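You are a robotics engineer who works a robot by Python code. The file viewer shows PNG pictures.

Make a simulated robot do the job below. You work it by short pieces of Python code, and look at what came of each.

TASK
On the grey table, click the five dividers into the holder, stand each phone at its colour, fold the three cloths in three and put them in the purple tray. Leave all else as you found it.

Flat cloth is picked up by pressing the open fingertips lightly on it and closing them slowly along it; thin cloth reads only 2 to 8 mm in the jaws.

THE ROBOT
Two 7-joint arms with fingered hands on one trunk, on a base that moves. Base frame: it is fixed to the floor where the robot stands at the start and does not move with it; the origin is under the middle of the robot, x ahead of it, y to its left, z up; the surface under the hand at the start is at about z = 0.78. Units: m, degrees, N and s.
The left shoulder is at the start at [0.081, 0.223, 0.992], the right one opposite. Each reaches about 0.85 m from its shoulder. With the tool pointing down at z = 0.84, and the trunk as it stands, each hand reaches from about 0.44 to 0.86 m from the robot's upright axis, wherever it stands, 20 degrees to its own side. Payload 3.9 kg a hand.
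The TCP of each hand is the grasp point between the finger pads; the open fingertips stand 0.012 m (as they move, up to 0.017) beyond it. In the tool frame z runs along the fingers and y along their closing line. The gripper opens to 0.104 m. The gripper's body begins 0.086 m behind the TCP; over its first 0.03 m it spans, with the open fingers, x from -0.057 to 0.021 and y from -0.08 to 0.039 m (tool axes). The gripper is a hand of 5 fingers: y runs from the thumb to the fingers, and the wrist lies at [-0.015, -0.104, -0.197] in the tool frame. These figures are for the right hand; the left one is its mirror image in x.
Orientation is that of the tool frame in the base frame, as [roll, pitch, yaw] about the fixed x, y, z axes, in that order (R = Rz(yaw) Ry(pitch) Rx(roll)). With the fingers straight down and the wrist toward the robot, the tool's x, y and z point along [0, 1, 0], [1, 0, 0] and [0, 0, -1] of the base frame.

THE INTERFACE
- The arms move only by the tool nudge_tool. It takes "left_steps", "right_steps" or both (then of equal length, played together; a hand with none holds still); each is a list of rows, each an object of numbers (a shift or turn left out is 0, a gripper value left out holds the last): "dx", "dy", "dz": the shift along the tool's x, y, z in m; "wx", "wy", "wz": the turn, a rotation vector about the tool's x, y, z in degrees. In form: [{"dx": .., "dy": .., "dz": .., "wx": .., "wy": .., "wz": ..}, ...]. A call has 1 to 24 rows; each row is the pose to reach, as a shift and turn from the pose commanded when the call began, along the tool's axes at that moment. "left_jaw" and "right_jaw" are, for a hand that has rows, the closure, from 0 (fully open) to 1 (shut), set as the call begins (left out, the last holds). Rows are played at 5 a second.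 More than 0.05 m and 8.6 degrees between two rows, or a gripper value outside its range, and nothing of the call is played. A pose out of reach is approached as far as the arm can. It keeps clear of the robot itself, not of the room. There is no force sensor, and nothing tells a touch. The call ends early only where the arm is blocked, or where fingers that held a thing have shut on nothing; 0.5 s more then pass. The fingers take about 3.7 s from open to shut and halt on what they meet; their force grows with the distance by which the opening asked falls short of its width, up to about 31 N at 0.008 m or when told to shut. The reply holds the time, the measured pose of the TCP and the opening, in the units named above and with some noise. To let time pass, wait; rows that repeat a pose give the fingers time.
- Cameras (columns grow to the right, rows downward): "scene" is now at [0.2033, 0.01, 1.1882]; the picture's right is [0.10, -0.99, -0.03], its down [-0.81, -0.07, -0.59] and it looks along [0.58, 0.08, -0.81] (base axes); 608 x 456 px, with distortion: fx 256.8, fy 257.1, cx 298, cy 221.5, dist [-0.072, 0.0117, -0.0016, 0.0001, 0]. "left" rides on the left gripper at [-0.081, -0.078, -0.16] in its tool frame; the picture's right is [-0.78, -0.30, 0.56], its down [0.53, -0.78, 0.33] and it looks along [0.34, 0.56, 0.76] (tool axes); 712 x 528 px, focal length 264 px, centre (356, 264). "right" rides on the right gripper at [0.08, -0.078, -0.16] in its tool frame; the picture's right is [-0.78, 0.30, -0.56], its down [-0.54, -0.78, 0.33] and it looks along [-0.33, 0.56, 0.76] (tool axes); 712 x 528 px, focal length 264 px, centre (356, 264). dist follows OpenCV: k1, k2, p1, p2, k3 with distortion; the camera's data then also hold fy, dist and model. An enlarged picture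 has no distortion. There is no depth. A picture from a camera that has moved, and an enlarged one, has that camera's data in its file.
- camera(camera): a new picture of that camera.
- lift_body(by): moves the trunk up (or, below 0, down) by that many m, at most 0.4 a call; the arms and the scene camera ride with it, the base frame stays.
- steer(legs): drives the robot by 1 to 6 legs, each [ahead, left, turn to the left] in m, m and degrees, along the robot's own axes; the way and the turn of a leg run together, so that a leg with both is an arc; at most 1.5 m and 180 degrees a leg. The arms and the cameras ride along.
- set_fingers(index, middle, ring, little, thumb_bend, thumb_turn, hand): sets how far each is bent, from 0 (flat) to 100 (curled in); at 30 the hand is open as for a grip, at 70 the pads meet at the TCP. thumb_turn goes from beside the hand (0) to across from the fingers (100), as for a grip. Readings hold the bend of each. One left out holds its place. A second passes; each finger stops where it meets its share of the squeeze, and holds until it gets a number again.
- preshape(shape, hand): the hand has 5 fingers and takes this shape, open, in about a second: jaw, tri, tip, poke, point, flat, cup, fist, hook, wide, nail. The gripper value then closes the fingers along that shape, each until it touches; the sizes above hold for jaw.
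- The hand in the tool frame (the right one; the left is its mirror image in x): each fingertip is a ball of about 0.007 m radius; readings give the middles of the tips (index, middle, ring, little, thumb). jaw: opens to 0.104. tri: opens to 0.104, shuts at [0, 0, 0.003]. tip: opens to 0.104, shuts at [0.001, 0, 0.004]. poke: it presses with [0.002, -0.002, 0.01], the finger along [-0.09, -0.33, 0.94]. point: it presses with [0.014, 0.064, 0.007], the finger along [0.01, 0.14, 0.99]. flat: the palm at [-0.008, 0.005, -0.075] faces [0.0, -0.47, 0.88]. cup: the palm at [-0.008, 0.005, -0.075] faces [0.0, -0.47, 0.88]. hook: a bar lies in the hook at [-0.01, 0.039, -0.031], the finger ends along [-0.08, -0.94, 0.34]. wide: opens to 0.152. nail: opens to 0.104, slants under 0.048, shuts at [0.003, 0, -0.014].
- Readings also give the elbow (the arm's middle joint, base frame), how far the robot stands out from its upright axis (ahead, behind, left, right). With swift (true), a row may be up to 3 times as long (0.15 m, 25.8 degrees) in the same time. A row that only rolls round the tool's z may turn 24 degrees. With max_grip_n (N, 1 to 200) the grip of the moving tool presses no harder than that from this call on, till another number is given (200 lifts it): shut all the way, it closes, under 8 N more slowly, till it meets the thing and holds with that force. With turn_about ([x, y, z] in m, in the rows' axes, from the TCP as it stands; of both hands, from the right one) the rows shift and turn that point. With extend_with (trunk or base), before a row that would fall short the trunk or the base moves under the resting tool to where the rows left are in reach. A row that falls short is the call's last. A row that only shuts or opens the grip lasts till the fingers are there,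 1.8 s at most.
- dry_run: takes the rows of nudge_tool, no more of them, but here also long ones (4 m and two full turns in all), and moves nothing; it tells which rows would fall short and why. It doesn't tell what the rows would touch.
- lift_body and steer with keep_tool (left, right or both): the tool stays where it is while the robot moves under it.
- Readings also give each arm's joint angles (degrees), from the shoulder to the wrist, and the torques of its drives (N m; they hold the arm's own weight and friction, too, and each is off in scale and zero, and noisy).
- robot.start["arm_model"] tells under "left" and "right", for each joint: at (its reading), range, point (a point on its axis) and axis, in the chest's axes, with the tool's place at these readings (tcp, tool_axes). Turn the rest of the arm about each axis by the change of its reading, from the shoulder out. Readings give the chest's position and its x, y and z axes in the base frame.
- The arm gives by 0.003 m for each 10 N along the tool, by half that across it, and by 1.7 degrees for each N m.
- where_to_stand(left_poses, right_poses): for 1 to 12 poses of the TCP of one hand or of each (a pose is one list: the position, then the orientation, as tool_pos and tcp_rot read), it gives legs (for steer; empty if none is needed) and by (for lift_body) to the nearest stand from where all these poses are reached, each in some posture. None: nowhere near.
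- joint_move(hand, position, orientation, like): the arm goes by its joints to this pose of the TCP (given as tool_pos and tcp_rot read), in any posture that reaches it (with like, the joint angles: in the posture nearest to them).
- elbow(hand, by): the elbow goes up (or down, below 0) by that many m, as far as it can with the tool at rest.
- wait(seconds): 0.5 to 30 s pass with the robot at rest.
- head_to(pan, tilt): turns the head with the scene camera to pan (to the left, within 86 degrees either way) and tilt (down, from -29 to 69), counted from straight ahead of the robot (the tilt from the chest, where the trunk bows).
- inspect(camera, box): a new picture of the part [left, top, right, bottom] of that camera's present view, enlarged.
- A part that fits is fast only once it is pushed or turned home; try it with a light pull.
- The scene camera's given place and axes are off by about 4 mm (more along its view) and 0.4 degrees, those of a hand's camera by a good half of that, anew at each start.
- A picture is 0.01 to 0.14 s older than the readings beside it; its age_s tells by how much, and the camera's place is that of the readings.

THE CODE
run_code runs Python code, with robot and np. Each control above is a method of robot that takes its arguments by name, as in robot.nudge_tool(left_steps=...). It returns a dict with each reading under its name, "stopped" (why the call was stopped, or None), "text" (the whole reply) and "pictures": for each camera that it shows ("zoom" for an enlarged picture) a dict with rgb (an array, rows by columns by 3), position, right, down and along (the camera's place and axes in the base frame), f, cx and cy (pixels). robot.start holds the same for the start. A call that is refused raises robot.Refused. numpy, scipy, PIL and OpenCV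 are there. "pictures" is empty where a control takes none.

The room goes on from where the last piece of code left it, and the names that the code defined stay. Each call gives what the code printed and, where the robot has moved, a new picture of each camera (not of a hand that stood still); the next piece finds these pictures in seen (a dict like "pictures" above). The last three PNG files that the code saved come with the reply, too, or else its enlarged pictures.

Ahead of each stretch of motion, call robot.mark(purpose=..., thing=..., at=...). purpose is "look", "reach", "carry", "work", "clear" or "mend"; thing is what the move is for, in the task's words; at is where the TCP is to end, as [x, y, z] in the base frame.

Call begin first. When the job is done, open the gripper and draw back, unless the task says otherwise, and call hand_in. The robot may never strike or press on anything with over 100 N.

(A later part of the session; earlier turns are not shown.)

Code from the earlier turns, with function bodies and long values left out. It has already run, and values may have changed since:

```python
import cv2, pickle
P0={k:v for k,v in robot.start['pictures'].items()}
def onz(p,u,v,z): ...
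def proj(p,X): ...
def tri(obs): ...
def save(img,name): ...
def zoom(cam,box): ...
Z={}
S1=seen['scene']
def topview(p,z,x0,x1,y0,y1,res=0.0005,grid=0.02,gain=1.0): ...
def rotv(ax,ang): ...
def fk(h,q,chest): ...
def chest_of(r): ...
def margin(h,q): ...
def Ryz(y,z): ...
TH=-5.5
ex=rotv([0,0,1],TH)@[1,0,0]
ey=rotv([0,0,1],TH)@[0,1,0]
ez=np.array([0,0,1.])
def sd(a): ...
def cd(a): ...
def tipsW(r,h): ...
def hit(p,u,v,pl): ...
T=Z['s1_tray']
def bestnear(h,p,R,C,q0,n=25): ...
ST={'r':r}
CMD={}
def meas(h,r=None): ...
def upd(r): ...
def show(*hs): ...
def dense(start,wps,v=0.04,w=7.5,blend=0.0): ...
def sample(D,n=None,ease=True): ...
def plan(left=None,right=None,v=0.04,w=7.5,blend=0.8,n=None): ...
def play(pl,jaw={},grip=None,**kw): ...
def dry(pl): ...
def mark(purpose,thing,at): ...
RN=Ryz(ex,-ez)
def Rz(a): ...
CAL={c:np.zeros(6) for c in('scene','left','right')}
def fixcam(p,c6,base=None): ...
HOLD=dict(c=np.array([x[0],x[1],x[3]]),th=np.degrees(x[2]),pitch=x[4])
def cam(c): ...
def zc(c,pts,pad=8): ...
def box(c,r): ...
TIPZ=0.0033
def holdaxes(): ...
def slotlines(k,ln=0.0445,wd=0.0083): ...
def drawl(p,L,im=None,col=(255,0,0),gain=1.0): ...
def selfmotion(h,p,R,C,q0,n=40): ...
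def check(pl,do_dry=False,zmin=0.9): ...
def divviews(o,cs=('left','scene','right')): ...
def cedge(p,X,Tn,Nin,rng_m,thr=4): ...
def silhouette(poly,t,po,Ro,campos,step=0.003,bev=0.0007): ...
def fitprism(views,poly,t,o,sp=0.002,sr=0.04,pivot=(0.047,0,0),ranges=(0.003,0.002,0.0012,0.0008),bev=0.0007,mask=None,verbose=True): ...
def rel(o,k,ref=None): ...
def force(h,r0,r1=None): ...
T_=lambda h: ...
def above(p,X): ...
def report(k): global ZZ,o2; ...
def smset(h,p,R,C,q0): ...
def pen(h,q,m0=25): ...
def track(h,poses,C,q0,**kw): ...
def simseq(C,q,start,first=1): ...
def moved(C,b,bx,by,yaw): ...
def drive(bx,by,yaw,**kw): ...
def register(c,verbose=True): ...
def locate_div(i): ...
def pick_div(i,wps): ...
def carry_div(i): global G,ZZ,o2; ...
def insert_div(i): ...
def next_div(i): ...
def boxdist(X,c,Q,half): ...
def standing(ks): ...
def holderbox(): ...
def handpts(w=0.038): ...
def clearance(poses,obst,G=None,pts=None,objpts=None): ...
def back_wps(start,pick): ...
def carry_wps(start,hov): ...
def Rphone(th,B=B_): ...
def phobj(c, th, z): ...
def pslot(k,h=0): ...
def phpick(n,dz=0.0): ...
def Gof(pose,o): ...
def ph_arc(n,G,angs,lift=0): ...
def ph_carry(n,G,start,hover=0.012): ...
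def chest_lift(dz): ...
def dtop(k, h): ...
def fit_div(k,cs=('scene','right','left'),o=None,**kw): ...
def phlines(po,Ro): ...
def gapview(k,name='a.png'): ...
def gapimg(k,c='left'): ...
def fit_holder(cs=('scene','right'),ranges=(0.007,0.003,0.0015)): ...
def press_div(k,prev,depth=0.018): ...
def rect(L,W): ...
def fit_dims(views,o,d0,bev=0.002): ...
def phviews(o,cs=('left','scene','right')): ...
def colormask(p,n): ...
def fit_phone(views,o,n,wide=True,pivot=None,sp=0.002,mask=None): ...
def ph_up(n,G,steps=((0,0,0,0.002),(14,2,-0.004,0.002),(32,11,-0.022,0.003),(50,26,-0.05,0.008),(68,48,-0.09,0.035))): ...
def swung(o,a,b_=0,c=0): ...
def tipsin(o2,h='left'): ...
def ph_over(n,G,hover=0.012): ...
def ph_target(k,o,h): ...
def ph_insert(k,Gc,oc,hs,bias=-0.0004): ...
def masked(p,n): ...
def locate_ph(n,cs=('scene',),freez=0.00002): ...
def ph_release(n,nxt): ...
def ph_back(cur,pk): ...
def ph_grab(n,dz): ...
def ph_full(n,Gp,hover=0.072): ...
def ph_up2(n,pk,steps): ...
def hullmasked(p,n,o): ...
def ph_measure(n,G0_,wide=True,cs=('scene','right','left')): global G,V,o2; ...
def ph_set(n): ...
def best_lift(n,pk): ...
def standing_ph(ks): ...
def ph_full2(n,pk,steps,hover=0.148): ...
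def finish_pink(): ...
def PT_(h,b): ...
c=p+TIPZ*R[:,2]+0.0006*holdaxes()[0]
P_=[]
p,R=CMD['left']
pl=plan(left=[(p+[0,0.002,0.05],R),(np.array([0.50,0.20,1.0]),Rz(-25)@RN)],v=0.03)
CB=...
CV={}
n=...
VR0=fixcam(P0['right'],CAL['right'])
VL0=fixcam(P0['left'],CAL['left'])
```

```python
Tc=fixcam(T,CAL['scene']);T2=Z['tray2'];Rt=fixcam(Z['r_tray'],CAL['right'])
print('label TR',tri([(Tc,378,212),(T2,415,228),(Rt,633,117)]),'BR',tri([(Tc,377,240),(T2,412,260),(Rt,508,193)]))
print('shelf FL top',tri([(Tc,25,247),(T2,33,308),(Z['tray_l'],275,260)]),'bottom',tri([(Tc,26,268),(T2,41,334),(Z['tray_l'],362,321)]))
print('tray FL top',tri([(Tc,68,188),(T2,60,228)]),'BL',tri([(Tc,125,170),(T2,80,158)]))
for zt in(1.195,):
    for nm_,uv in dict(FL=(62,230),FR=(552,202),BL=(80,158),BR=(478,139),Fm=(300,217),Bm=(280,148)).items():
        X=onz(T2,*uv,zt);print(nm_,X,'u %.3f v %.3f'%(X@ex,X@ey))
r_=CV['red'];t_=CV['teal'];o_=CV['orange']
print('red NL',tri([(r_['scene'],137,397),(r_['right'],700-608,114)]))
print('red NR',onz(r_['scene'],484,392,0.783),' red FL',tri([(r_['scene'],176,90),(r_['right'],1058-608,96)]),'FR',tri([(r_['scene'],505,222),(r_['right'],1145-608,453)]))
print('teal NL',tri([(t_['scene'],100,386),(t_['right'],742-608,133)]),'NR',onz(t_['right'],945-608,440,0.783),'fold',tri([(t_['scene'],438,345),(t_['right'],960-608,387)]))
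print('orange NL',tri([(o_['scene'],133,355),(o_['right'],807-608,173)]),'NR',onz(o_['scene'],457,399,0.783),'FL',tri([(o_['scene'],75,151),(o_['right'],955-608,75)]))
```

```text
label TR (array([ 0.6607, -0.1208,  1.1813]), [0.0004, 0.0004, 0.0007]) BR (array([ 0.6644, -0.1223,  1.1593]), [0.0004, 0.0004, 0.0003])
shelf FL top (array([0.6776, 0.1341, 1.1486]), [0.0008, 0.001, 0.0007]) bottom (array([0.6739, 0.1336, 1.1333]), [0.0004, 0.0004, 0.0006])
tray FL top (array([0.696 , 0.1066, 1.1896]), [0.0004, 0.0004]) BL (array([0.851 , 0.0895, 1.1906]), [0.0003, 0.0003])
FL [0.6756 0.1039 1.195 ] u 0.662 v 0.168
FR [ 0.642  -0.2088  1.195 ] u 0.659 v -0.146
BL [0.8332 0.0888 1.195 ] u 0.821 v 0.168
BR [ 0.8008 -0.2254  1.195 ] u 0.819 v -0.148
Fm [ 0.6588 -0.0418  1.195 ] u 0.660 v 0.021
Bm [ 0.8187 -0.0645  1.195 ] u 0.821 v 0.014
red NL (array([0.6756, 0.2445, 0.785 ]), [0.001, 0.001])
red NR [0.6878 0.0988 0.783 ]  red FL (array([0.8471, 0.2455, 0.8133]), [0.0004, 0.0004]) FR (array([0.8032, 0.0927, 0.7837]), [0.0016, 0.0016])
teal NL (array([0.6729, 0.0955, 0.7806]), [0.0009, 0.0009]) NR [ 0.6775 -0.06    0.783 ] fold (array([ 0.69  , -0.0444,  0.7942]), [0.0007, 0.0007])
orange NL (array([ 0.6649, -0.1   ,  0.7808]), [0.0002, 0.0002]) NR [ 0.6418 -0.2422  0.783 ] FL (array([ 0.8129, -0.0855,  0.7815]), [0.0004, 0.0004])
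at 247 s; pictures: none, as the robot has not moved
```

```python
S1c=fixcam(S1,CAL['scene'])
print('left shelf corner',onz(S1c,74,190,1.149),onz(S1c,66,187,1.149), 'wall',hit(S1c,70,195,(ex,0.853)))
ZT=0.7812;TQ=Rz(TH)
def uv(u,v,z=ZT): return u*ex+v*ey+z*ez
def tobox(u0,u1,v0,v1,z0,z1): return (uv((u0+u1)/2,(v0+v1)/2,(z0+z1)/2),TQ,np.array([u1-u0,v1-v0,z1-z0])/2)
OB={'phones':(HOLD['c']+[0,0,0.048],Rz(HOLD['th']),np.array([0.037,0.09,0.078])),'holder':(HOLD['c']+[0,0,0.013],Rz(HOLD['th']),np.array([0.052,0.122,0.043])),
 'shelf':tobox(0.655,0.86,-0.2,0.2,1.13,1.15),'bracket':tobox(0.76,0.86,0.135,0.165,1.04,1.14),'bracket2':tobox(0.76,0.86,-0.15,-0.11,1.04,1.14),'shelf2':tobox(0.655,0.86,-0.65,-0.2,1.13,1.19),
 'trayF':tobox(0.683,0.688,-0.155,0.171,1.15,1.19),'trayL':tobox(0.683,0.85,0.167,0.172,1.15,1.19),'trayR':tobox(0.683,0.85,-0.156,-0.151,1.15,1.19),
 'shelf3':tobox(0.64,0.86,0.66,1.2,1.12,1.2),'wall':tobox(0.852,1.0,-1,1.5,0,2),'table':tobox(0.35,0.86,-0.6,0.54,0.74,ZT),'wood':tobox(0.26,0.86,0.55,1.4,0.74,0.835),'cups':tobox(0.55,0.8,-0.6,-0.23,0.78,0.83)}
def bodypts(h,q,C,pose,w=0.02):
    pp,RR,pts,axs=fk(h,q,C);X=[];s=1 if h=='left' else -1
    for u in(0.5,0.75): X.append([*(pts[1]*(1-u)+pts[3]*u),0.055])
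    X.append([*pts[3],0.06])
    for u in(0.33,0.66): X.append([*(pts[3]*(1-u)+pts[5]*u),0.043])
    X.append([*pts[5],0.052])
    H=np.array([[0.014,-0.06,-0.14,0.04],[0.014,-0.02,-0.10,0.035],[0.045,0.015,-0.085,0.016],[-0.008,0.022,-0.085,0.016],[-0.003,w+0.014,-0.04,0.011],[0,-w-0.018,-0.02,0.011],[0,-w*0.6-0.03,-0.05,0.014],[0.046,0.02,-0.045,0.01],[-0.083,-0.083,-0.168,0.028]])*[s,1,1,1]
    return np.r_[X,np.c_[pose[0]+H[:,:3]@pose[1].T,H[:,3]]]
def check2(pl,C=None,Q0=None,do_dry=False,quiet=False,w=0.02):
    C=C or chest_of(ST['r']);B={};good=True;qs={};worst=1
    for h,P_ in pl.items():
        o=track(h,P_,C,(Q0 or {}).get(h,ST['r'][h+'_joint angles']));B[h]=[bodypts(h,q,C,P,w) for (q,e,ok),P in zip(o,P_)];qs[h]=o[-1][0]
        X=np.concatenate(B[h]);d={k:(boxdist(X[:,:3],*b_)-X[:,3]).min() for k,b_ in OB.items()};ok=all(k for _,_,k in o)
        if not quiet: print(h,len(P_),'ok',ok,'margin',round(min(margin(h,q) for q,_,_ in o)),'q',np.round(o[-1][0]).astype(int),'elbow',np.round(o[-1][1],2),{k:round(v*1e3) for k,v in d.items() if v<0.04 and not(k=='table' and v>0.01)})
        good&=ok and min(d.values())>0.005;worst=min(worst,min(v for k,v in d.items() if k!='table'))
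    if len(B)==2:
        m=min((np.linalg.norm(a[:,None,:3]-b_[None,:,:3],axis=2)-a[:,None,3]-b_[None,:,3]).min() for a,b_ in zip(B['left'],B['right']))
        if not quiet: print(' hands apart',round(m*1e3))
        good&=m>0.005
    if do_dry: good&=dry(pl)['text'].startswith('every row')
    check2.q=qs
    return good
def Rh(yaw,pitch=0): return rotv(ey,pitch)@Rz(yaw)@RN   # pitch>0: fingers point back toward the robot
ZP=ZT+0.0108
print([(round(X@ex,3),round(X@ey,3)) for X in(np.array([0.6756,0.2445,0]),np.array([0.688,0.099,0]),np.array([0.6729,0.0955,0]),np.array([0.6775,-0.06,0]),np.array([0.665,-0.1,0]),np.array([0.642,-0.242,0]))])
Cn=chest_of(ST['r']);b=ST['r']['robot x, y, heading']
for st_ in((0.15,0.26,-5.5),(0.17,0.22,-5.5),(0.13,0.28,-5.5)):
    C=moved(Cn,b,*st_);print(st_)
    seq={'left':[(uv(0.675,0.30,ZP),Rh(-25)),(uv(0.66,0.42,0.87),Rh(-25)),(uv(0.62,0.49,1.03),Rh(-25)),(uv(0.42,0.49,ZP),Rh(-25)),(uv(0.56,0.49,0.81),Rh(-25,30))],
         'right':[(uv(0.695,0.185,ZP),Rh(45)),(uv(0.66,0.28,0.87),Rh(40)),(uv(0.62,0.29,1.03),Rh(30)),(uv(0.42,0.29,ZP),Rh(30)),(uv(0.56,0.29,0.81),Rh(30,30))]}
    Q0={'left':bestnear('left',*seq['left'][0],C,[100,40,-100,90,100,-50,30]),'right':bestnear('right',*seq['right'][0],C,[90,30,-90,70,-100,60,-130])}
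    if any(v is None for v in Q0.values()): print(Q0);continue
    check2({h:sample(dense(s[0],s[1:],0.03,7,0.3),30) for h,s in seq.items()},C,Q0)
```

```text
left shelf corner [0.8703 0.4419 1.149 ] [0.9215 0.4965 1.149 ] wall [0.9028 0.4765 1.1314]
[(np.float64(0.649), np.float64(0.308)), (np.float64(0.675), np.float64(0.164)), (np.float64(0.661), np.float64(0.16)), (np.float64(0.68), np.float64(0.005)), (np.float64(0.672), np.float64(-0.036)), (np.float64(0.662), np.float64(-0.179))]
(0.15, 0.26, -5.5)
left 30 ok True margin 1 q [  99   51 -118   98   99  -52   21] elbow [0.45 0.69 1.15] {'wood': 17}
right 30 ok True margin 12 q [  98   15 -117   88  -80   47 -137] elbow [ 0.47 -0.07  1.15] {'shelf': 30}
 hands apart 20
(0.17, 0.22, -5.5)
left 30 ok False margin 0 q [  98   59 -117  102   97  -54   18] elbow [0.43 0.69 1.14] {'wood': 17}
right 30 ok True margin 15 q [  99   10 -118   89  -82   45 -130] elbow [ 0.5  -0.08  1.16] {'shelf': 30}
 hands apart 20
(0.13, 0.28, -5.5)
{'left': array([ 75.7816,  22.487 , -90.2735,  83.3547,  47.0063, -53.39  ,  48.5728]), 'right': None}
at 247 s; pictures: none, as the robot has not moved
```

```python
OB['shelf3']=tobox(0.65,0.86,0.545,1.2,1.125,1.2);OB['bracket3']=tobox(0.76,0.86,0.58,0.62,1.04,1.14);OB['wood']=tobox(0.26,0.86,0.55,1.4,0.74,0.785);OB['sweater']=tobox(0.3,0.56,0.58,0.85,0.78,0.835);OB['towel']=tobox(0.6,0.86,0.58,0.8,0.78,0.87)
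def check_drive(u,v,yaw,dz=0,w=0.045):
    r=ST['r'];b=r['robot x, y, heading'];C=chest_of(r);X0=np.concatenate([bodypts(h,r[h+'_joint angles'],C,CMD[h],w) for h in('left','right')]);tg=uv(u,v,0);d={}
    tips=np.concatenate([tipsW(r,h)[[0,4]] for h in('left','right')]);X0=np.r_[X0,np.c_[tips,np.full(4,0.008)]]
    for s in np.linspace(0,1,15):
        o=np.array([b[0],b[1],0]);X=(X0[:,:3]-o)@Rz(s*(yaw-b[2])).T+o*(1-s)+tg*s+[0,0,dz*s]
        for k,b_ in OB.items(): d[k]=min(d.get(k,1),(boxdist(X,*b_)-X0[:,3]).min())
    legs=np.array([[0.4273,0.4623],[0.344,0.5486],[0.36,-0.2016],[0.35,-0.271]])
    print('drive clear',{k:round(x*1e3) for k,x in d.items() if x<0.06},'legs',np.round(np.linalg.norm(legs-tg[:2],axis=1).min(),3));return min(d.values())>0.012
def drive_uv(u,v,yaw=TH,**kw):
    t=uv(u,v,0);return drive(t[0],t[1],yaw,**kw)
def corner_pose(c,ang,d=0.028,z=ZP):
    """pinch centre d along the direction ang (base frame) from corner c"""
    return np.array([c[0]+d*cd(ang),c[1]+d*sd(ang),z]),Ryz([cd(ang),sd(ang),0],-ez)
PLr=corner_pose([0.6745,0.2435],-27);PRr=corner_pose([0.687,0.099],42)
mark('reach','red cloth',PRr[0])
if check_drive(0.13,0.213,TH):
    drive_uv(0.13,0.213)
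    up=lambda P,h:(P[0]+[0,0,h],P[1])
    pl=plan(left=[up(PLr,0.05)],right=[(np.array([0.66,0.03,0.915]),Rz(40)@RN),up(PRr,0.05)],v=0.03)
    if check2(pl,do_dry=True): play(pl,{'left':0.72,'right':0.72})
    show()
```

```text
drive clear {'phones': 59, 'shelf': 45} legs 0.382
base [0.1546, 0.1888, -5.7] [0.1433, 0.1923, 1.1402]
left 11 ok True margin 25 q [ 103   32 -121   99   56  -41   68] elbow [0.5  0.54 1.18] {}
right 11 ok True margin 4 q [  96   23 -111   83  -97   34 -162] elbow [ 0.45 -0.18  1.14] {'shelf': 17}
 hands apart 15
dry 11 rows: every row is in reach
left fingertips at the last pose, as now bent (base frame): [[0.743, 0.208, 0.838], [0.7, 0.24, 0.889], [0.705, 0.256, 0.898], [0.709, 0.266, 0.904], [0.655, 0.253, 0.839]]
right fingertips at the last pose, as now bent (base frame): [[0.741, 0.148, 0.838], [0.71, 0.109, 0.89], [0.719, 0.095, 0.897], [0.726, 0.086, 0.904], [0.675, 0.088, 0.839]]
left t 252.6 pos [0.7002 0.2305 0.8418] err_mm [ 0.8 -0.3 -0.2] rot_err [-0.3 -0.1 -0.3] w 0.0291 q [105.1, 31.6, -122.9, 100.3, 55.3, -40.1, 69.5] bend [58.0, 93.0, 95.0, 97.0, 60.0, 100.0]
right t 252.6 pos [0.7089 0.118  0.8418] err_mm [ 1.1  0.3 -0.2] rot_err [-0.1 -0.1 -0. ] w 0.0315 q [73.8, 25.5, -76.8, 84.4, -115.0, 55.7, -169.5] bend [59.0, 93.0, 95.0, 96.0, 58.0, 100.0]
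at 253 s; pictures: scene, right, left
```

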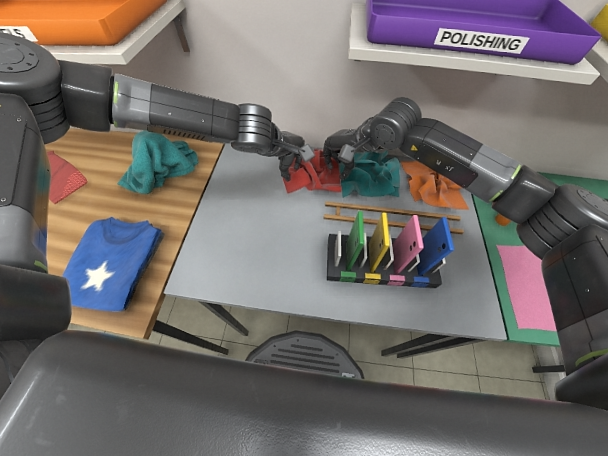

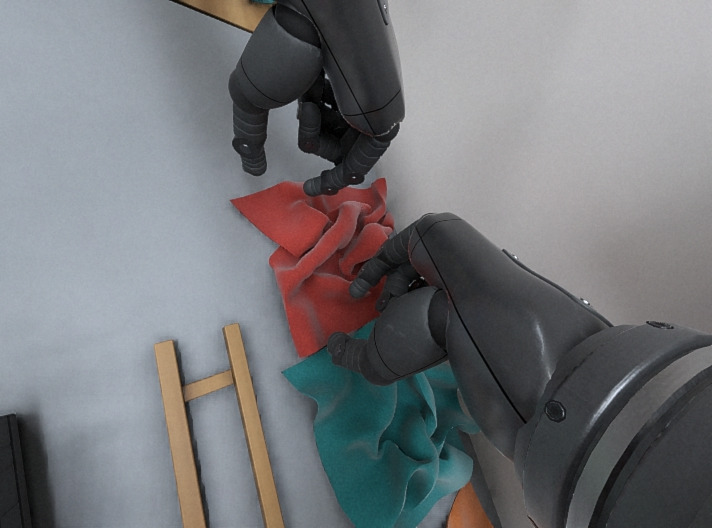

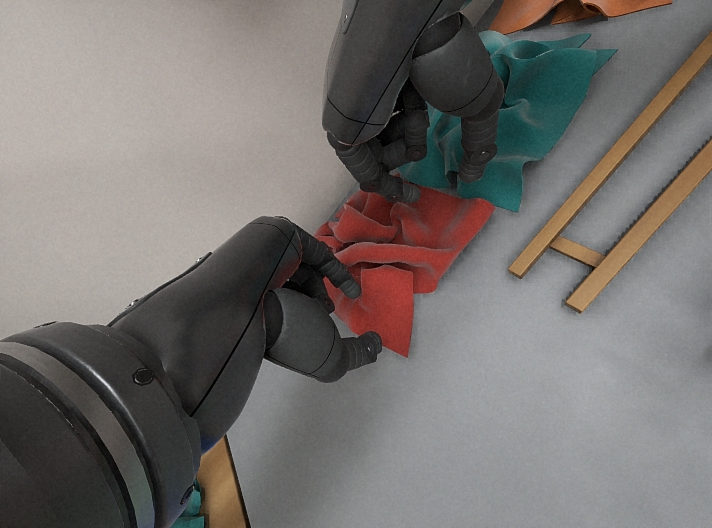

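```python
def contacts(P,w=0.022): return np.array([P[0]+s*w*P[1][:,1]-[0,0,P[0][2]-ZT-0.002] for s in(1,-1)])
def marks(p,X,im=None,col=(255,255,0)):
    im=p['rgb'].copy() if im is None else im
    for u in proj(p,X): cv2.drawMarker(im,(int(u[0]),int(u[1])),col,cv2.MARKER_CROSS,12,1)
    return im
X=np.r_[contacts(PLr),contacts(PRr)];bb=np.array([[0.66,0.27,0.78],[0.66,0.08,0.78],[0.77,0.27,0.80],[0.77,0.08,0.8]])
Vc={c:zc(c,bb,2) for c in('left','right','scene')}
for c,f in zip(Vc,'abc'): save(marks(Vc[c],X),f+'.png')
print(ST['r']['right_elbow'],ST['r']['left_fingertips'],ST['r']['right_fingertips'])
```

```text
[0.432, -0.185, 1.035] [[0.0005, 0.0223, 0.0045], [0.0094, -0.0038, -0.0472], [0.0251, -0.0072, -0.0552], [0.0363, -0.008, -0.0617], [-0.0004, -0.022, 0.003]] [[0.0002, 0.0209, 0.0038], [-0.0088, -0.0046, -0.0468], [-0.0251, -0.0065, -0.0549], [-0.0357, -0.0076, -0.0612], [0.0003, -0.0228, 0.0034]]
at 253 s; pictures: a.png, b.png, c.png
```

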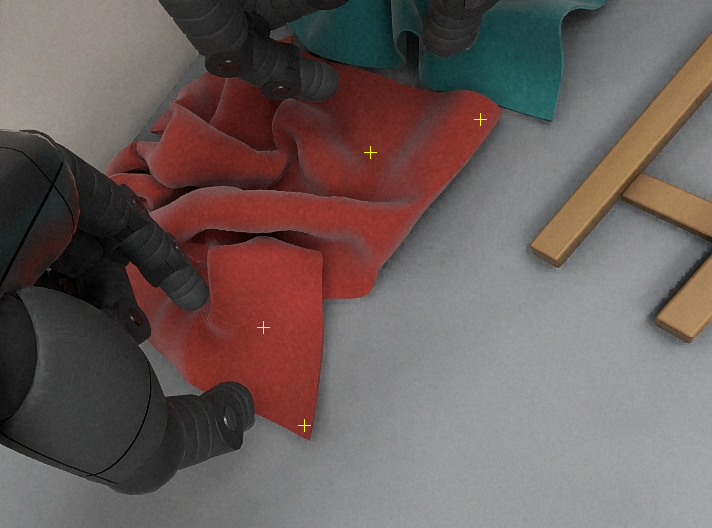

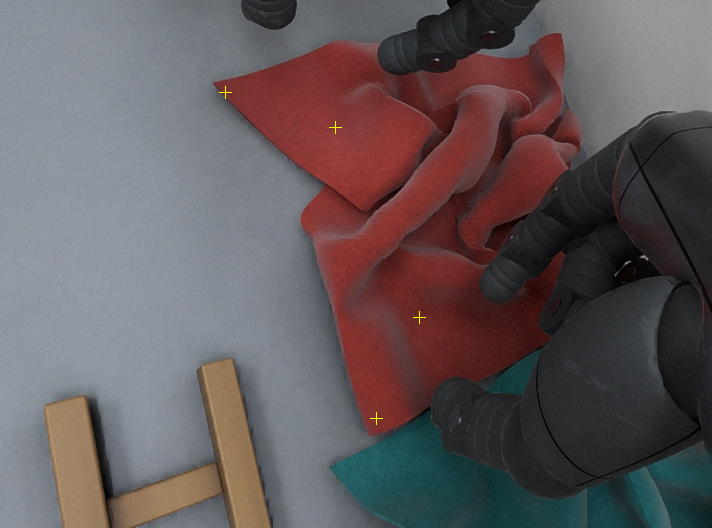

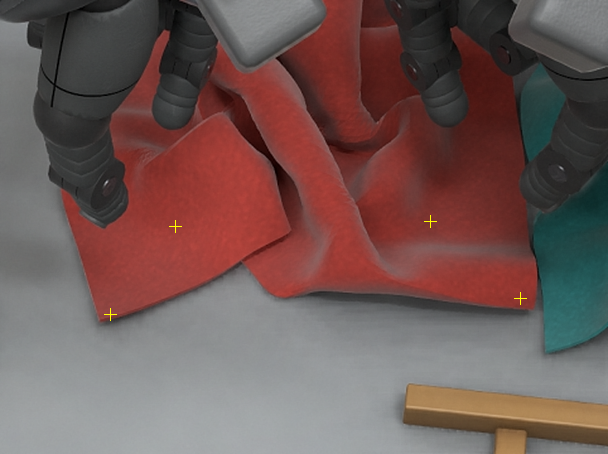

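```python
PLr=corner_pose([0.676,0.2435],-27,0.029);PRr=corner_pose([0.687,0.1005],42,0.026)
def down(Ps,h0=0.012): 
    pl=plan(**{h:[up(P,h0)] for h,P in Ps.items()},v=0.018)
    for h,P in Ps.items(): pl[h]+=[up(P,0.006),up(P,0.002),P]
    return pl
pl=down({'left':PLr,'right':PRr})
check2(pl,do_dry=True)
C=chest_of(ST['r'])
for row in selfmotion('right',*PRr,C,ST['r']['right_joint angles'],10)[::2]: print(row)
```

```text
left 6 ok True margin 25 q [  97   31 -121   96   48  -39   71] elbow [0.51 0.53 1.14] {}
right 6 ok True margin 3 q [  83   25  -99   81 -108   38 -164] elbow [ 0.45 -0.18  1.07] {}
 hands apart 14
dry 6 rows: every row is in reach
left fingertips at the last pose, as now bent (base frame): [[0.722, 0.22, 0.788], [0.703, 0.24, 0.839], [0.707, 0.255, 0.848], [0.711, 0.265, 0.854], [0.683, 0.24, 0.789]]
right fingertips at the last pose, as now bent (base frame): [[0.722, 0.132, 0.788], [0.71, 0.109, 0.839], [0.718, 0.095, 0.847], [0.725, 0.086, 0.853], [0.689, 0.103, 0.789]]
(np.float64(1.005), 0, [68, 24, -76, 81, -119, 52, -172])
(np.float64(1.012), 1, [69, 24, -79, 81, -117, 50, -171])
(np.float64(1.06), 7, [80, 25, -95, 81, -110, 41, -165])
(np.float64(1.109), 12, [90, 23, -112, 81, -102, 31, -160])
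(np.float64(1.155), 15, [100, 18, -128, 81, -94, 20, -157])
(np.float64(1.191), 6, [106, 11, -141, 81, -81, 10, -159])
at 253 s; pictures: scene
```

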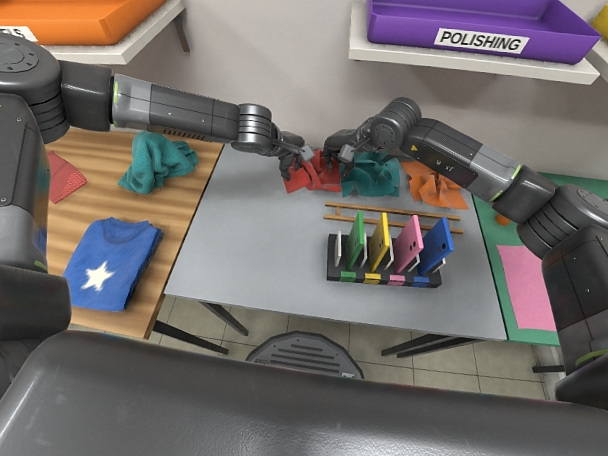

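```python
r=upd(robot.elbow(hand='right',by=0.08));print(r['right_elbow'],r['right_joint angles'])
r0=r
r=play(pl);show();print(r['right_elbow'],force('left',r0),force('right',r0))
def pinchviews(names='ab',rad=0.035,gain=1.15):
    for h,o,f in(('left','right',names[0]),('right','left',names[1])):
        c=meas(h)[0];save(np.hstack([np.clip(zc(k,box(c,rad),2)['rgb']*gain,0,255) for k in(h,o)]),f+'.png')
pinchviews()
```

```text
[0.448, -0.187, 1.114] [90.4, 25.5, -102.1, 84.4, -103.0, 40.2, -162.3]
left t 255.4 pos [0.7023 0.2299 0.7929] err_mm [ 0.5 -0.4  0.9] rot_err [-0.3 -0.1 -0.3] w 0.0291 q [98.1, 29.9, -123.3, 96.0, 47.9, -37.7, 73.2] bend [58.0, 93.0, 95.0, 97.0, 60.0, 100.0]
right t 255.4 pos [0.7069 0.1184 0.7935] err_mm [0.6 0.5 1.5] rot_err [-0.1 -0.1 -0. ] w 0.0315 q [85.3, 24.2, -103.5, 81.1, -106.8, 36.0, -162.1] bend [59.0, 93.0, 95.0, 96.0, 58.0, 100.0]
[0.448, -0.179, 1.087] [ 1.7 -1.1 -3. ] [ 1.2 -0.4 -3.8]
at 255 s; pictures: scene, right, left, a.png, b.png
```

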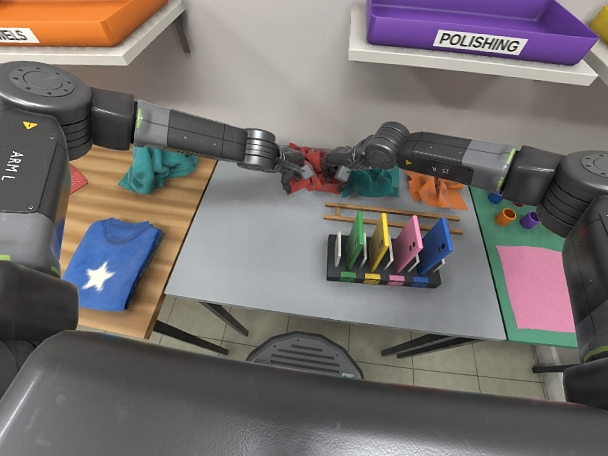

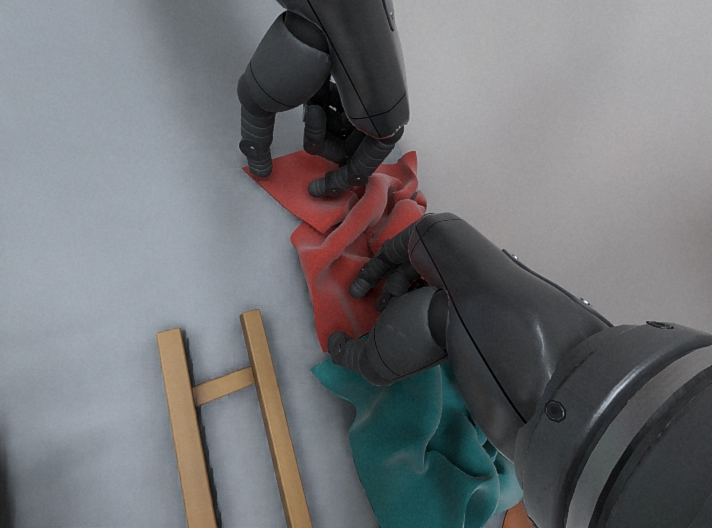

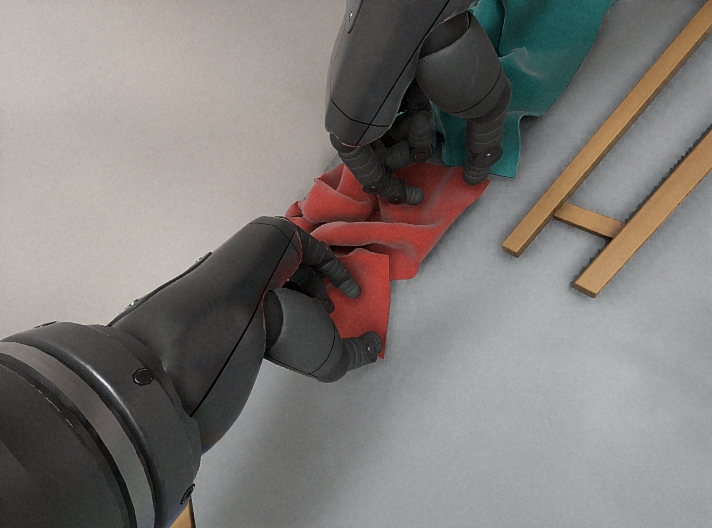

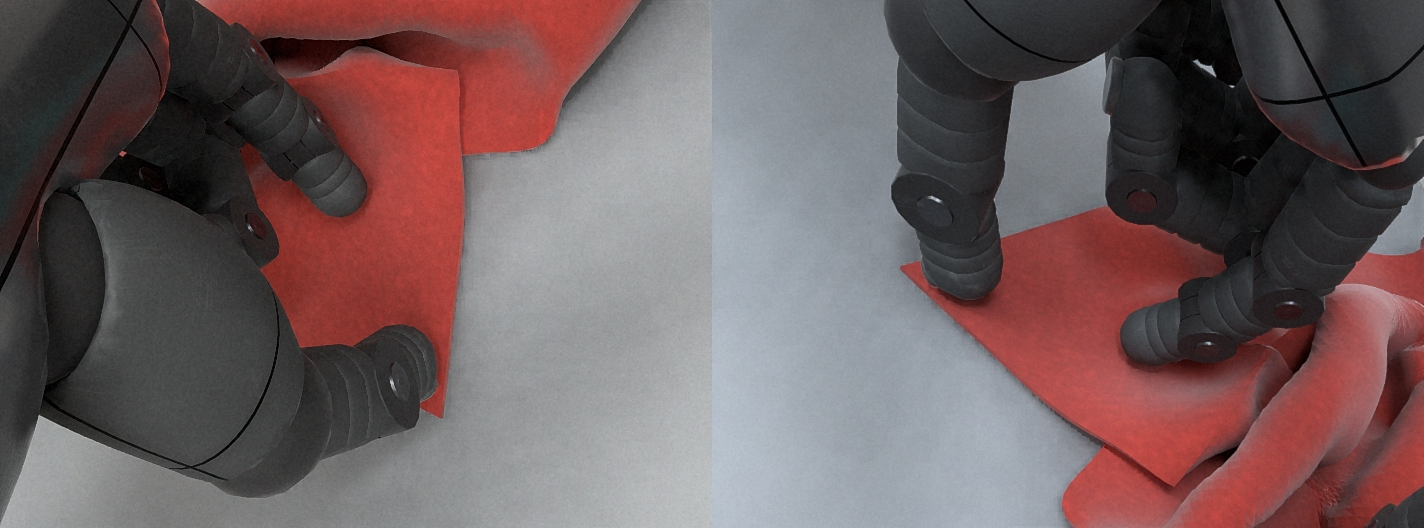

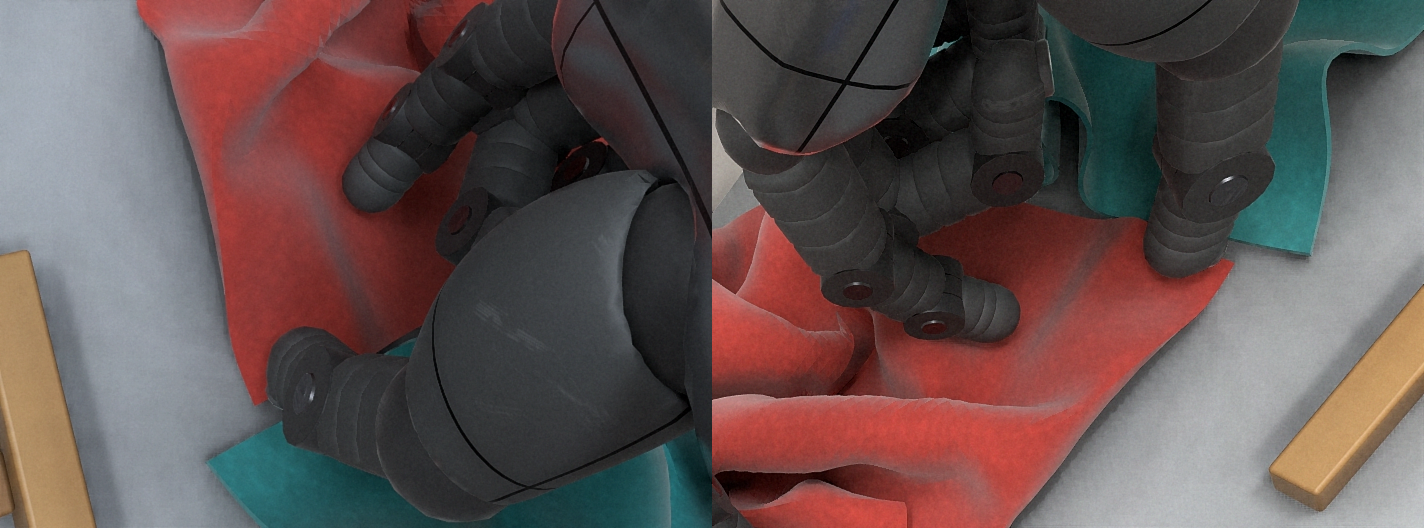

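```python
r=play({'left':[PLr]*4,'right':[PRr]*4},{'left':1.0,'right':1.0},grip=10);show();print(r['left_fingertips'][0],r['left_fingertips'][4],r['right_fingertips'][0],r['right_fingertips'][4])
pinchviews()
```

```text
left t 258.5 pos [0.702  0.2299 0.792 ] err_mm [ 0.2 -0.4  0. ] rot_err [-0.3 -0.1 -0.3] w 0.0 q [98.0, 29.8, -123.3, 96.0, 47.9, -37.7, 73.2] bend [71.0, 99.0, 100.0, 100.0, 70.0, 100.0]
right t 258.5 pos [0.7071 0.1192 0.7944] err_mm [0.8 1.3 2.4] rot_err [ 0.1 -0.1 -0. ] w 0.0 q [85.4, 24.1, -103.5, 81.1, -106.7, 36.0, -162.1] bend [68.0, 100.0, 100.0, 100.0, 70.0, 100.0]
[-0.0046, 0.0006, 0.0018] [0.0041, 0.0017, 0.0022] [0.0019, 0.0041, 0.0041] [-0.001, -0.0097, 0.0036]
at 259 s; pictures: scene, right, left, a.png, b.png
```

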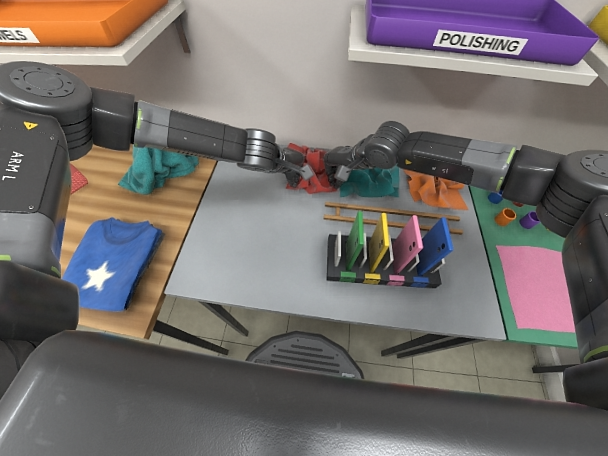

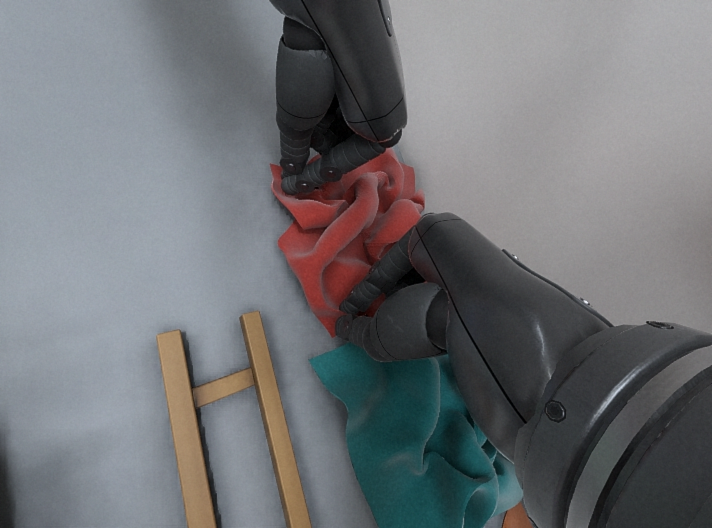

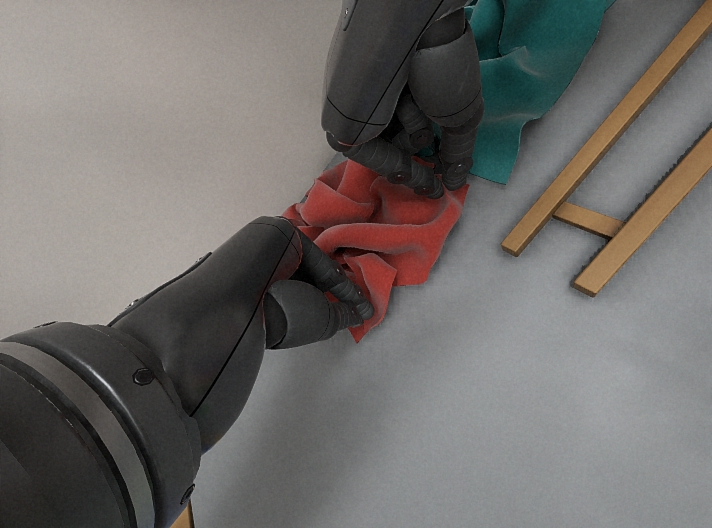

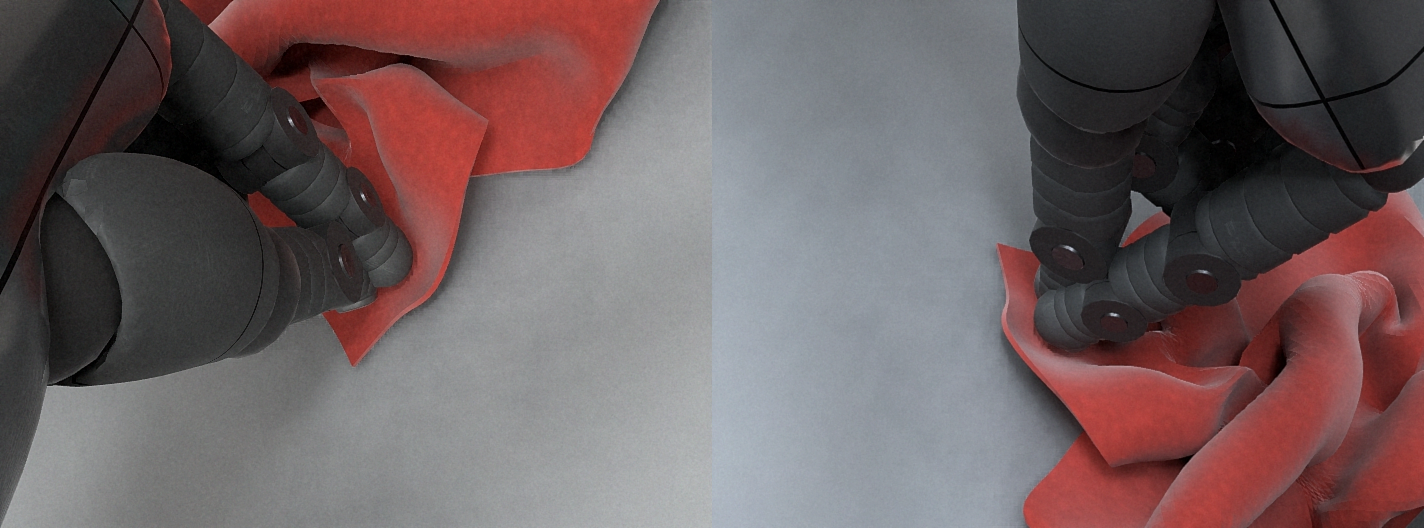

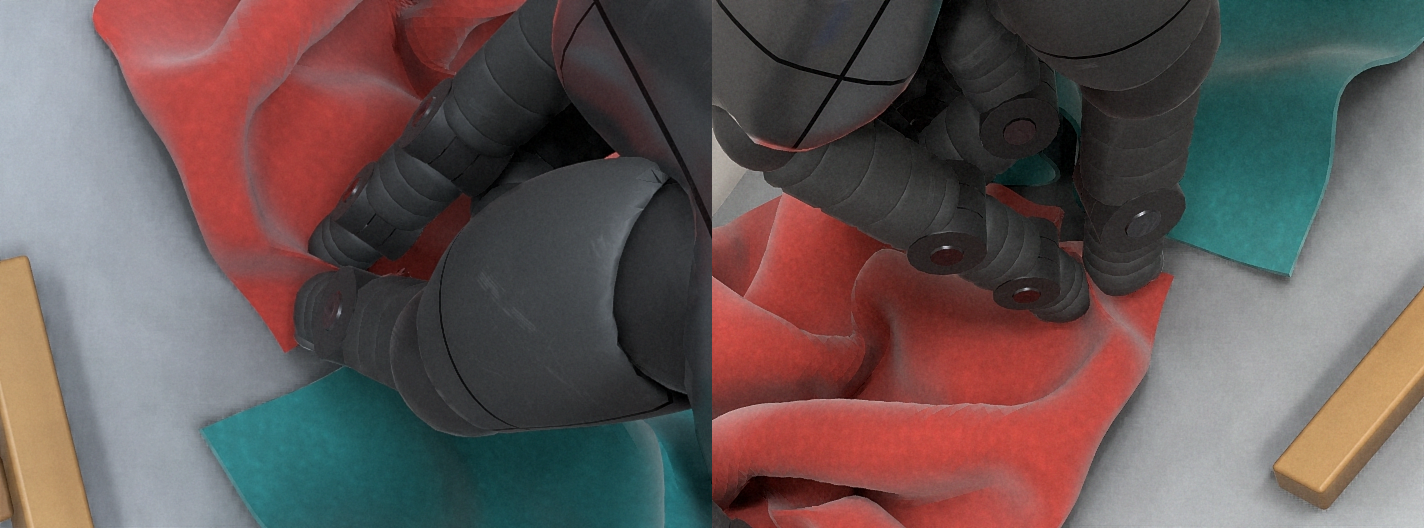

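```python
mark('mend','red cloth, left corner',PLr[0])
r=play({'left':[up(PLr,0.006),up(PLr,0.014),up(PLr,0.02),up(PLr,0.02)]},{'left':0.70});show('left');print(r['left_fingertips'][0],r['left_fingertips'][4])
pinchviews(rad=0.04)
Vc={c:zc(c,bb,2) for c in('left','right','scene')}
save(topview(Vc['right'],0.785,0.65,0.78,0.17,0.29,0.0002,0.01),'b.png')
```

```text
left t 259.9 pos [0.702  0.2293 0.8119] err_mm [ 0.2 -1.  -0.1] rot_err [-0.3 -0.1 -0.3] w 0.0323 q [100.5, 30.5, -122.8, 97.6, 50.8, -38.8, 71.5] bend [57.0, 93.0, 96.0, 96.0, 57.0, 100.0]
[-0.0004, 0.0232, 0.0042] [0.0001, -0.0242, 0.0031]
at 260 s; pictures: scene, left, a.png, b.png
```

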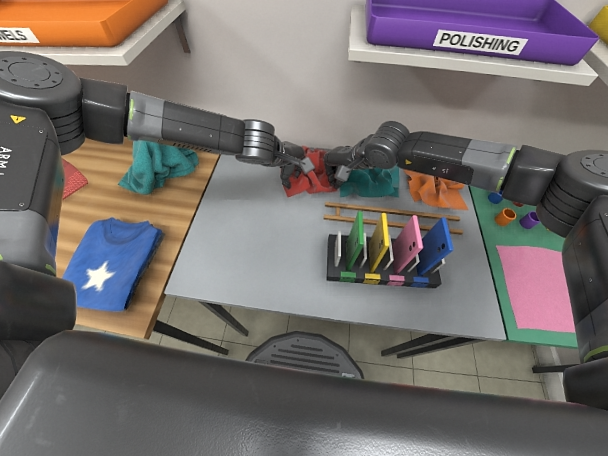

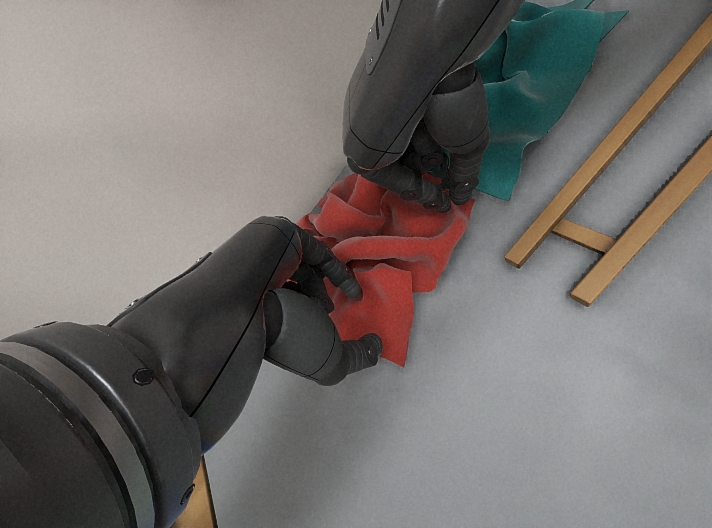

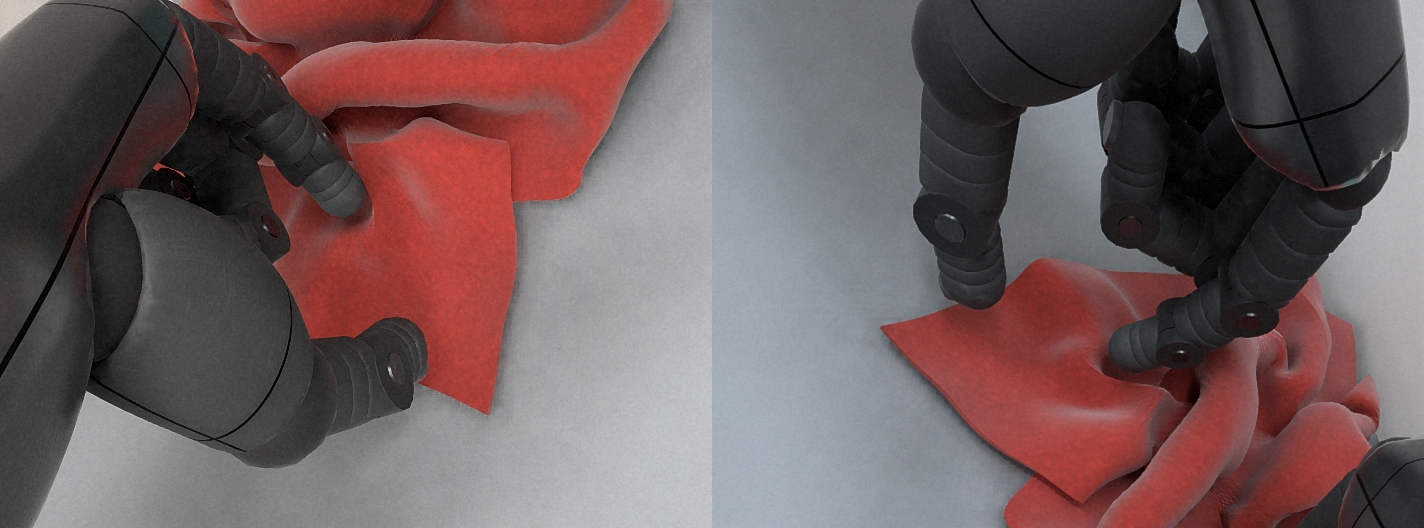

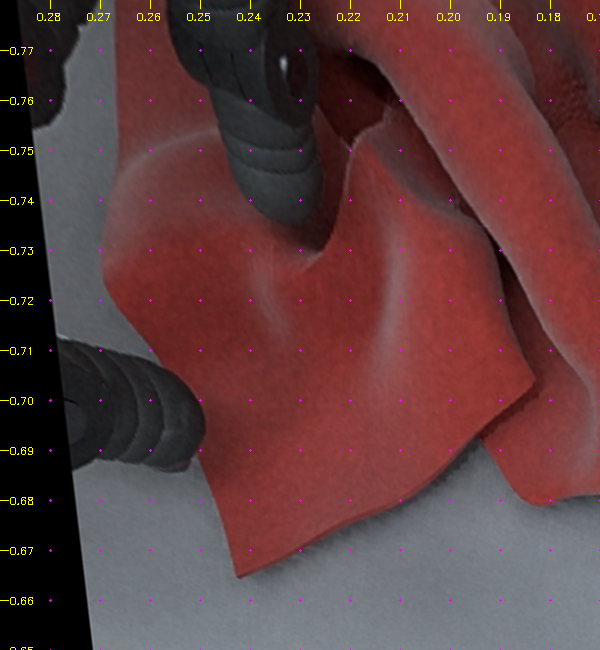

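```python
def corner_pose(c,ang,d=0.03,z=ZP-0.0012,tilt=2):
    y=np.array([cd(ang),sd(ang),0]);return np.array([c[0]+d*y[0],c[1]+d*y[1],z]),Ryz(y*cd(tilt)+ez*sd(tilt),-ez*cd(tilt)+y*sd(tilt))
PLr=corner_pose([0.665,0.242],-22,0.033)
r0=ST['r'];r=play(down({'left':PLr}));show('left');print(force('left',r0))
r=play({'left':[PLr]*4},{'left':1.0},grip=10);show('left');print(r['left_fingertips'][0],r['left_fingertips'][4])
pinchviews()
```

```text
left t 261.2 pos [0.6961 0.2287 0.7932] err_mm [ 0.5 -0.9  2.4] rot_err [0.1 0.1 0. ] w 0.0331 q [96.6, 30.1, -121.6, 99.0, 41.2, -43.9, 82.5] bend [57.0, 93.0, 95.0, 96.0, 57.0, 100.0]
[-0.4  0.7 -2.8]
left t 264.5 pos [0.6956 0.2281 0.7934] err_mm [ 0.  -1.5  2.6] rot_err [-0. -0.  0.] w 0.0 q [96.5, 30.1, -121.6, 99.1, 41.0, -44.0, 82.7] bend [70.0, 100.0, 100.0, 100.0, 70.0, 100.0]
[-0.0025, 0.0021, 0.0043] [0.0022, -0.0051, 0.0045]
at 266 s; pictures: scene, left, a.png, b.png
```

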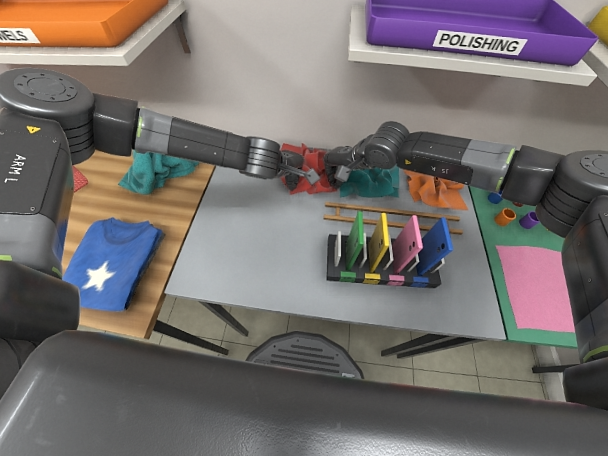

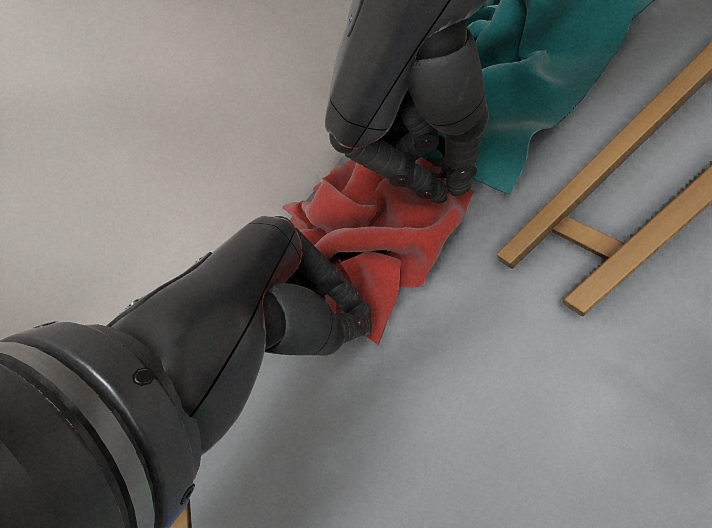

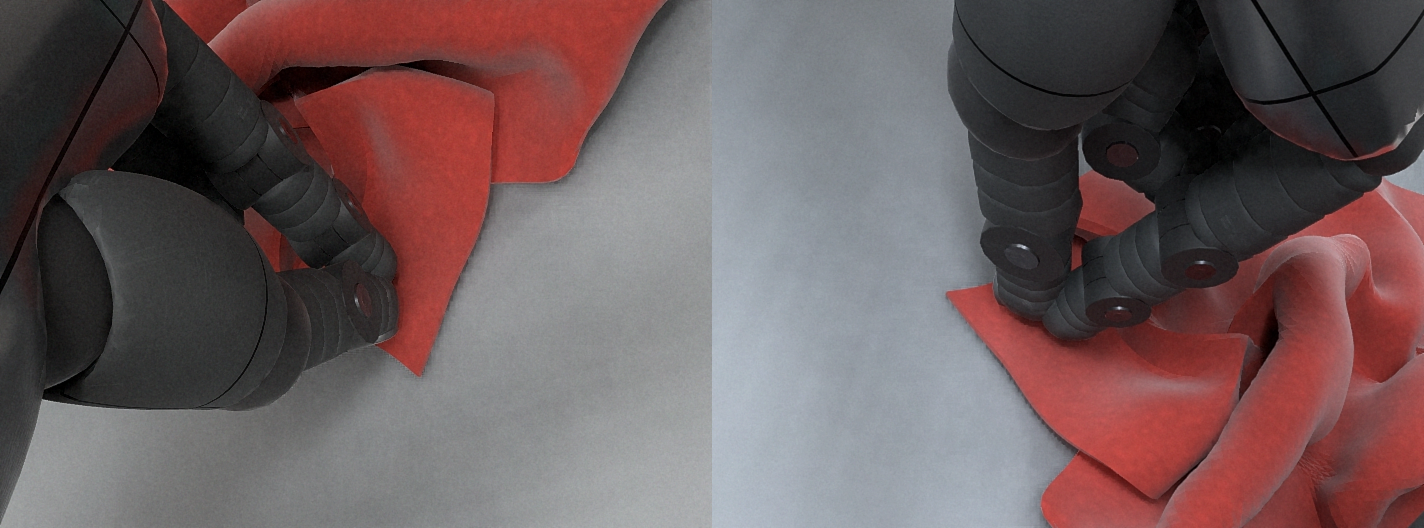

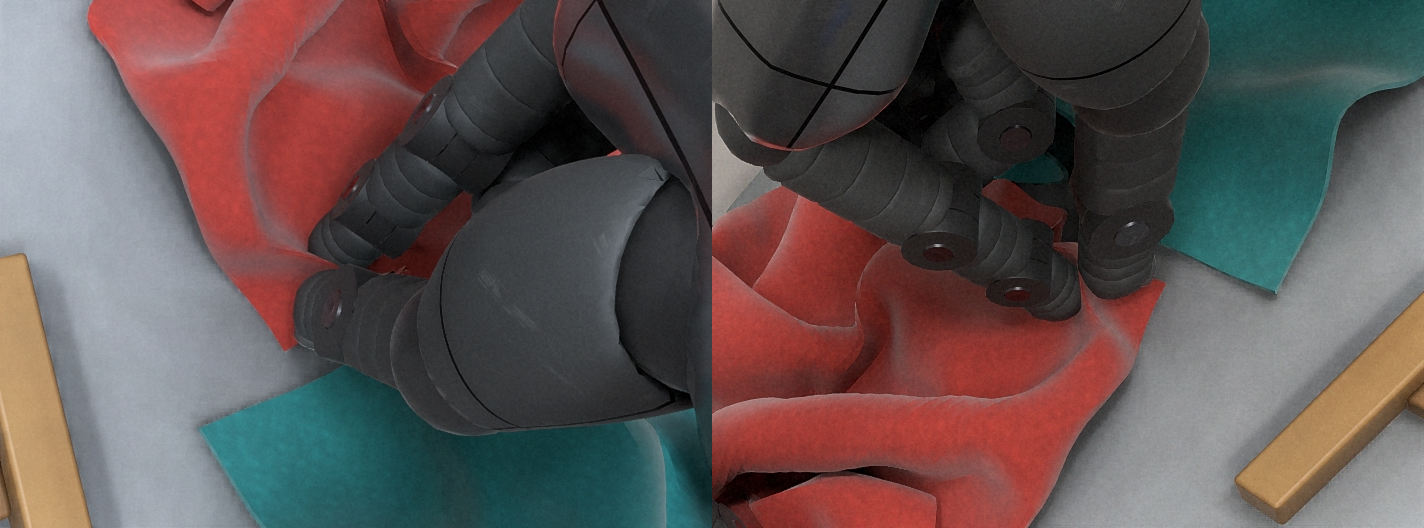

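```python
import inspect as _i
show('left','right')
```

```text
left t 264.5 pos [0.6956 0.2281 0.7934] err_mm [ 0.  -1.5  2.6] rot_err [-0. -0.  0.] w 0.0 q [96.5, 30.1, -121.6, 99.1, 41.0, -44.0, 82.7] bend [70.0, 100.0, 100.0, 100.0, 70.0, 100.0]
right t 264.5 pos [0.7071 0.1191 0.7944] err_mm [0.8 1.2 2.4] rot_err [-0.  -0.1  0. ] w 0.0 q [85.3, 24.1, -103.5, 80.9, -106.7, 35.9, -162.3] bend [68.0, 100.0, 100.0, 100.0, 70.0, 100.0]
at 266 s; pictures: none, as the robot has not moved
```

```python
ps=cam('scene');save(ps['rgb'],'s.png')
z=zc('scene',np.array([[0.62,0.32,ZT],[0.88,0.32,ZT],[0.62,-0.3,ZT],[0.88,-0.3,ZT]]),4);save(z['rgb'],'s.png')
pinchviews('ab',0.06)
```

```text
at 270 s; pictures: s.png, a.png, b.png
```

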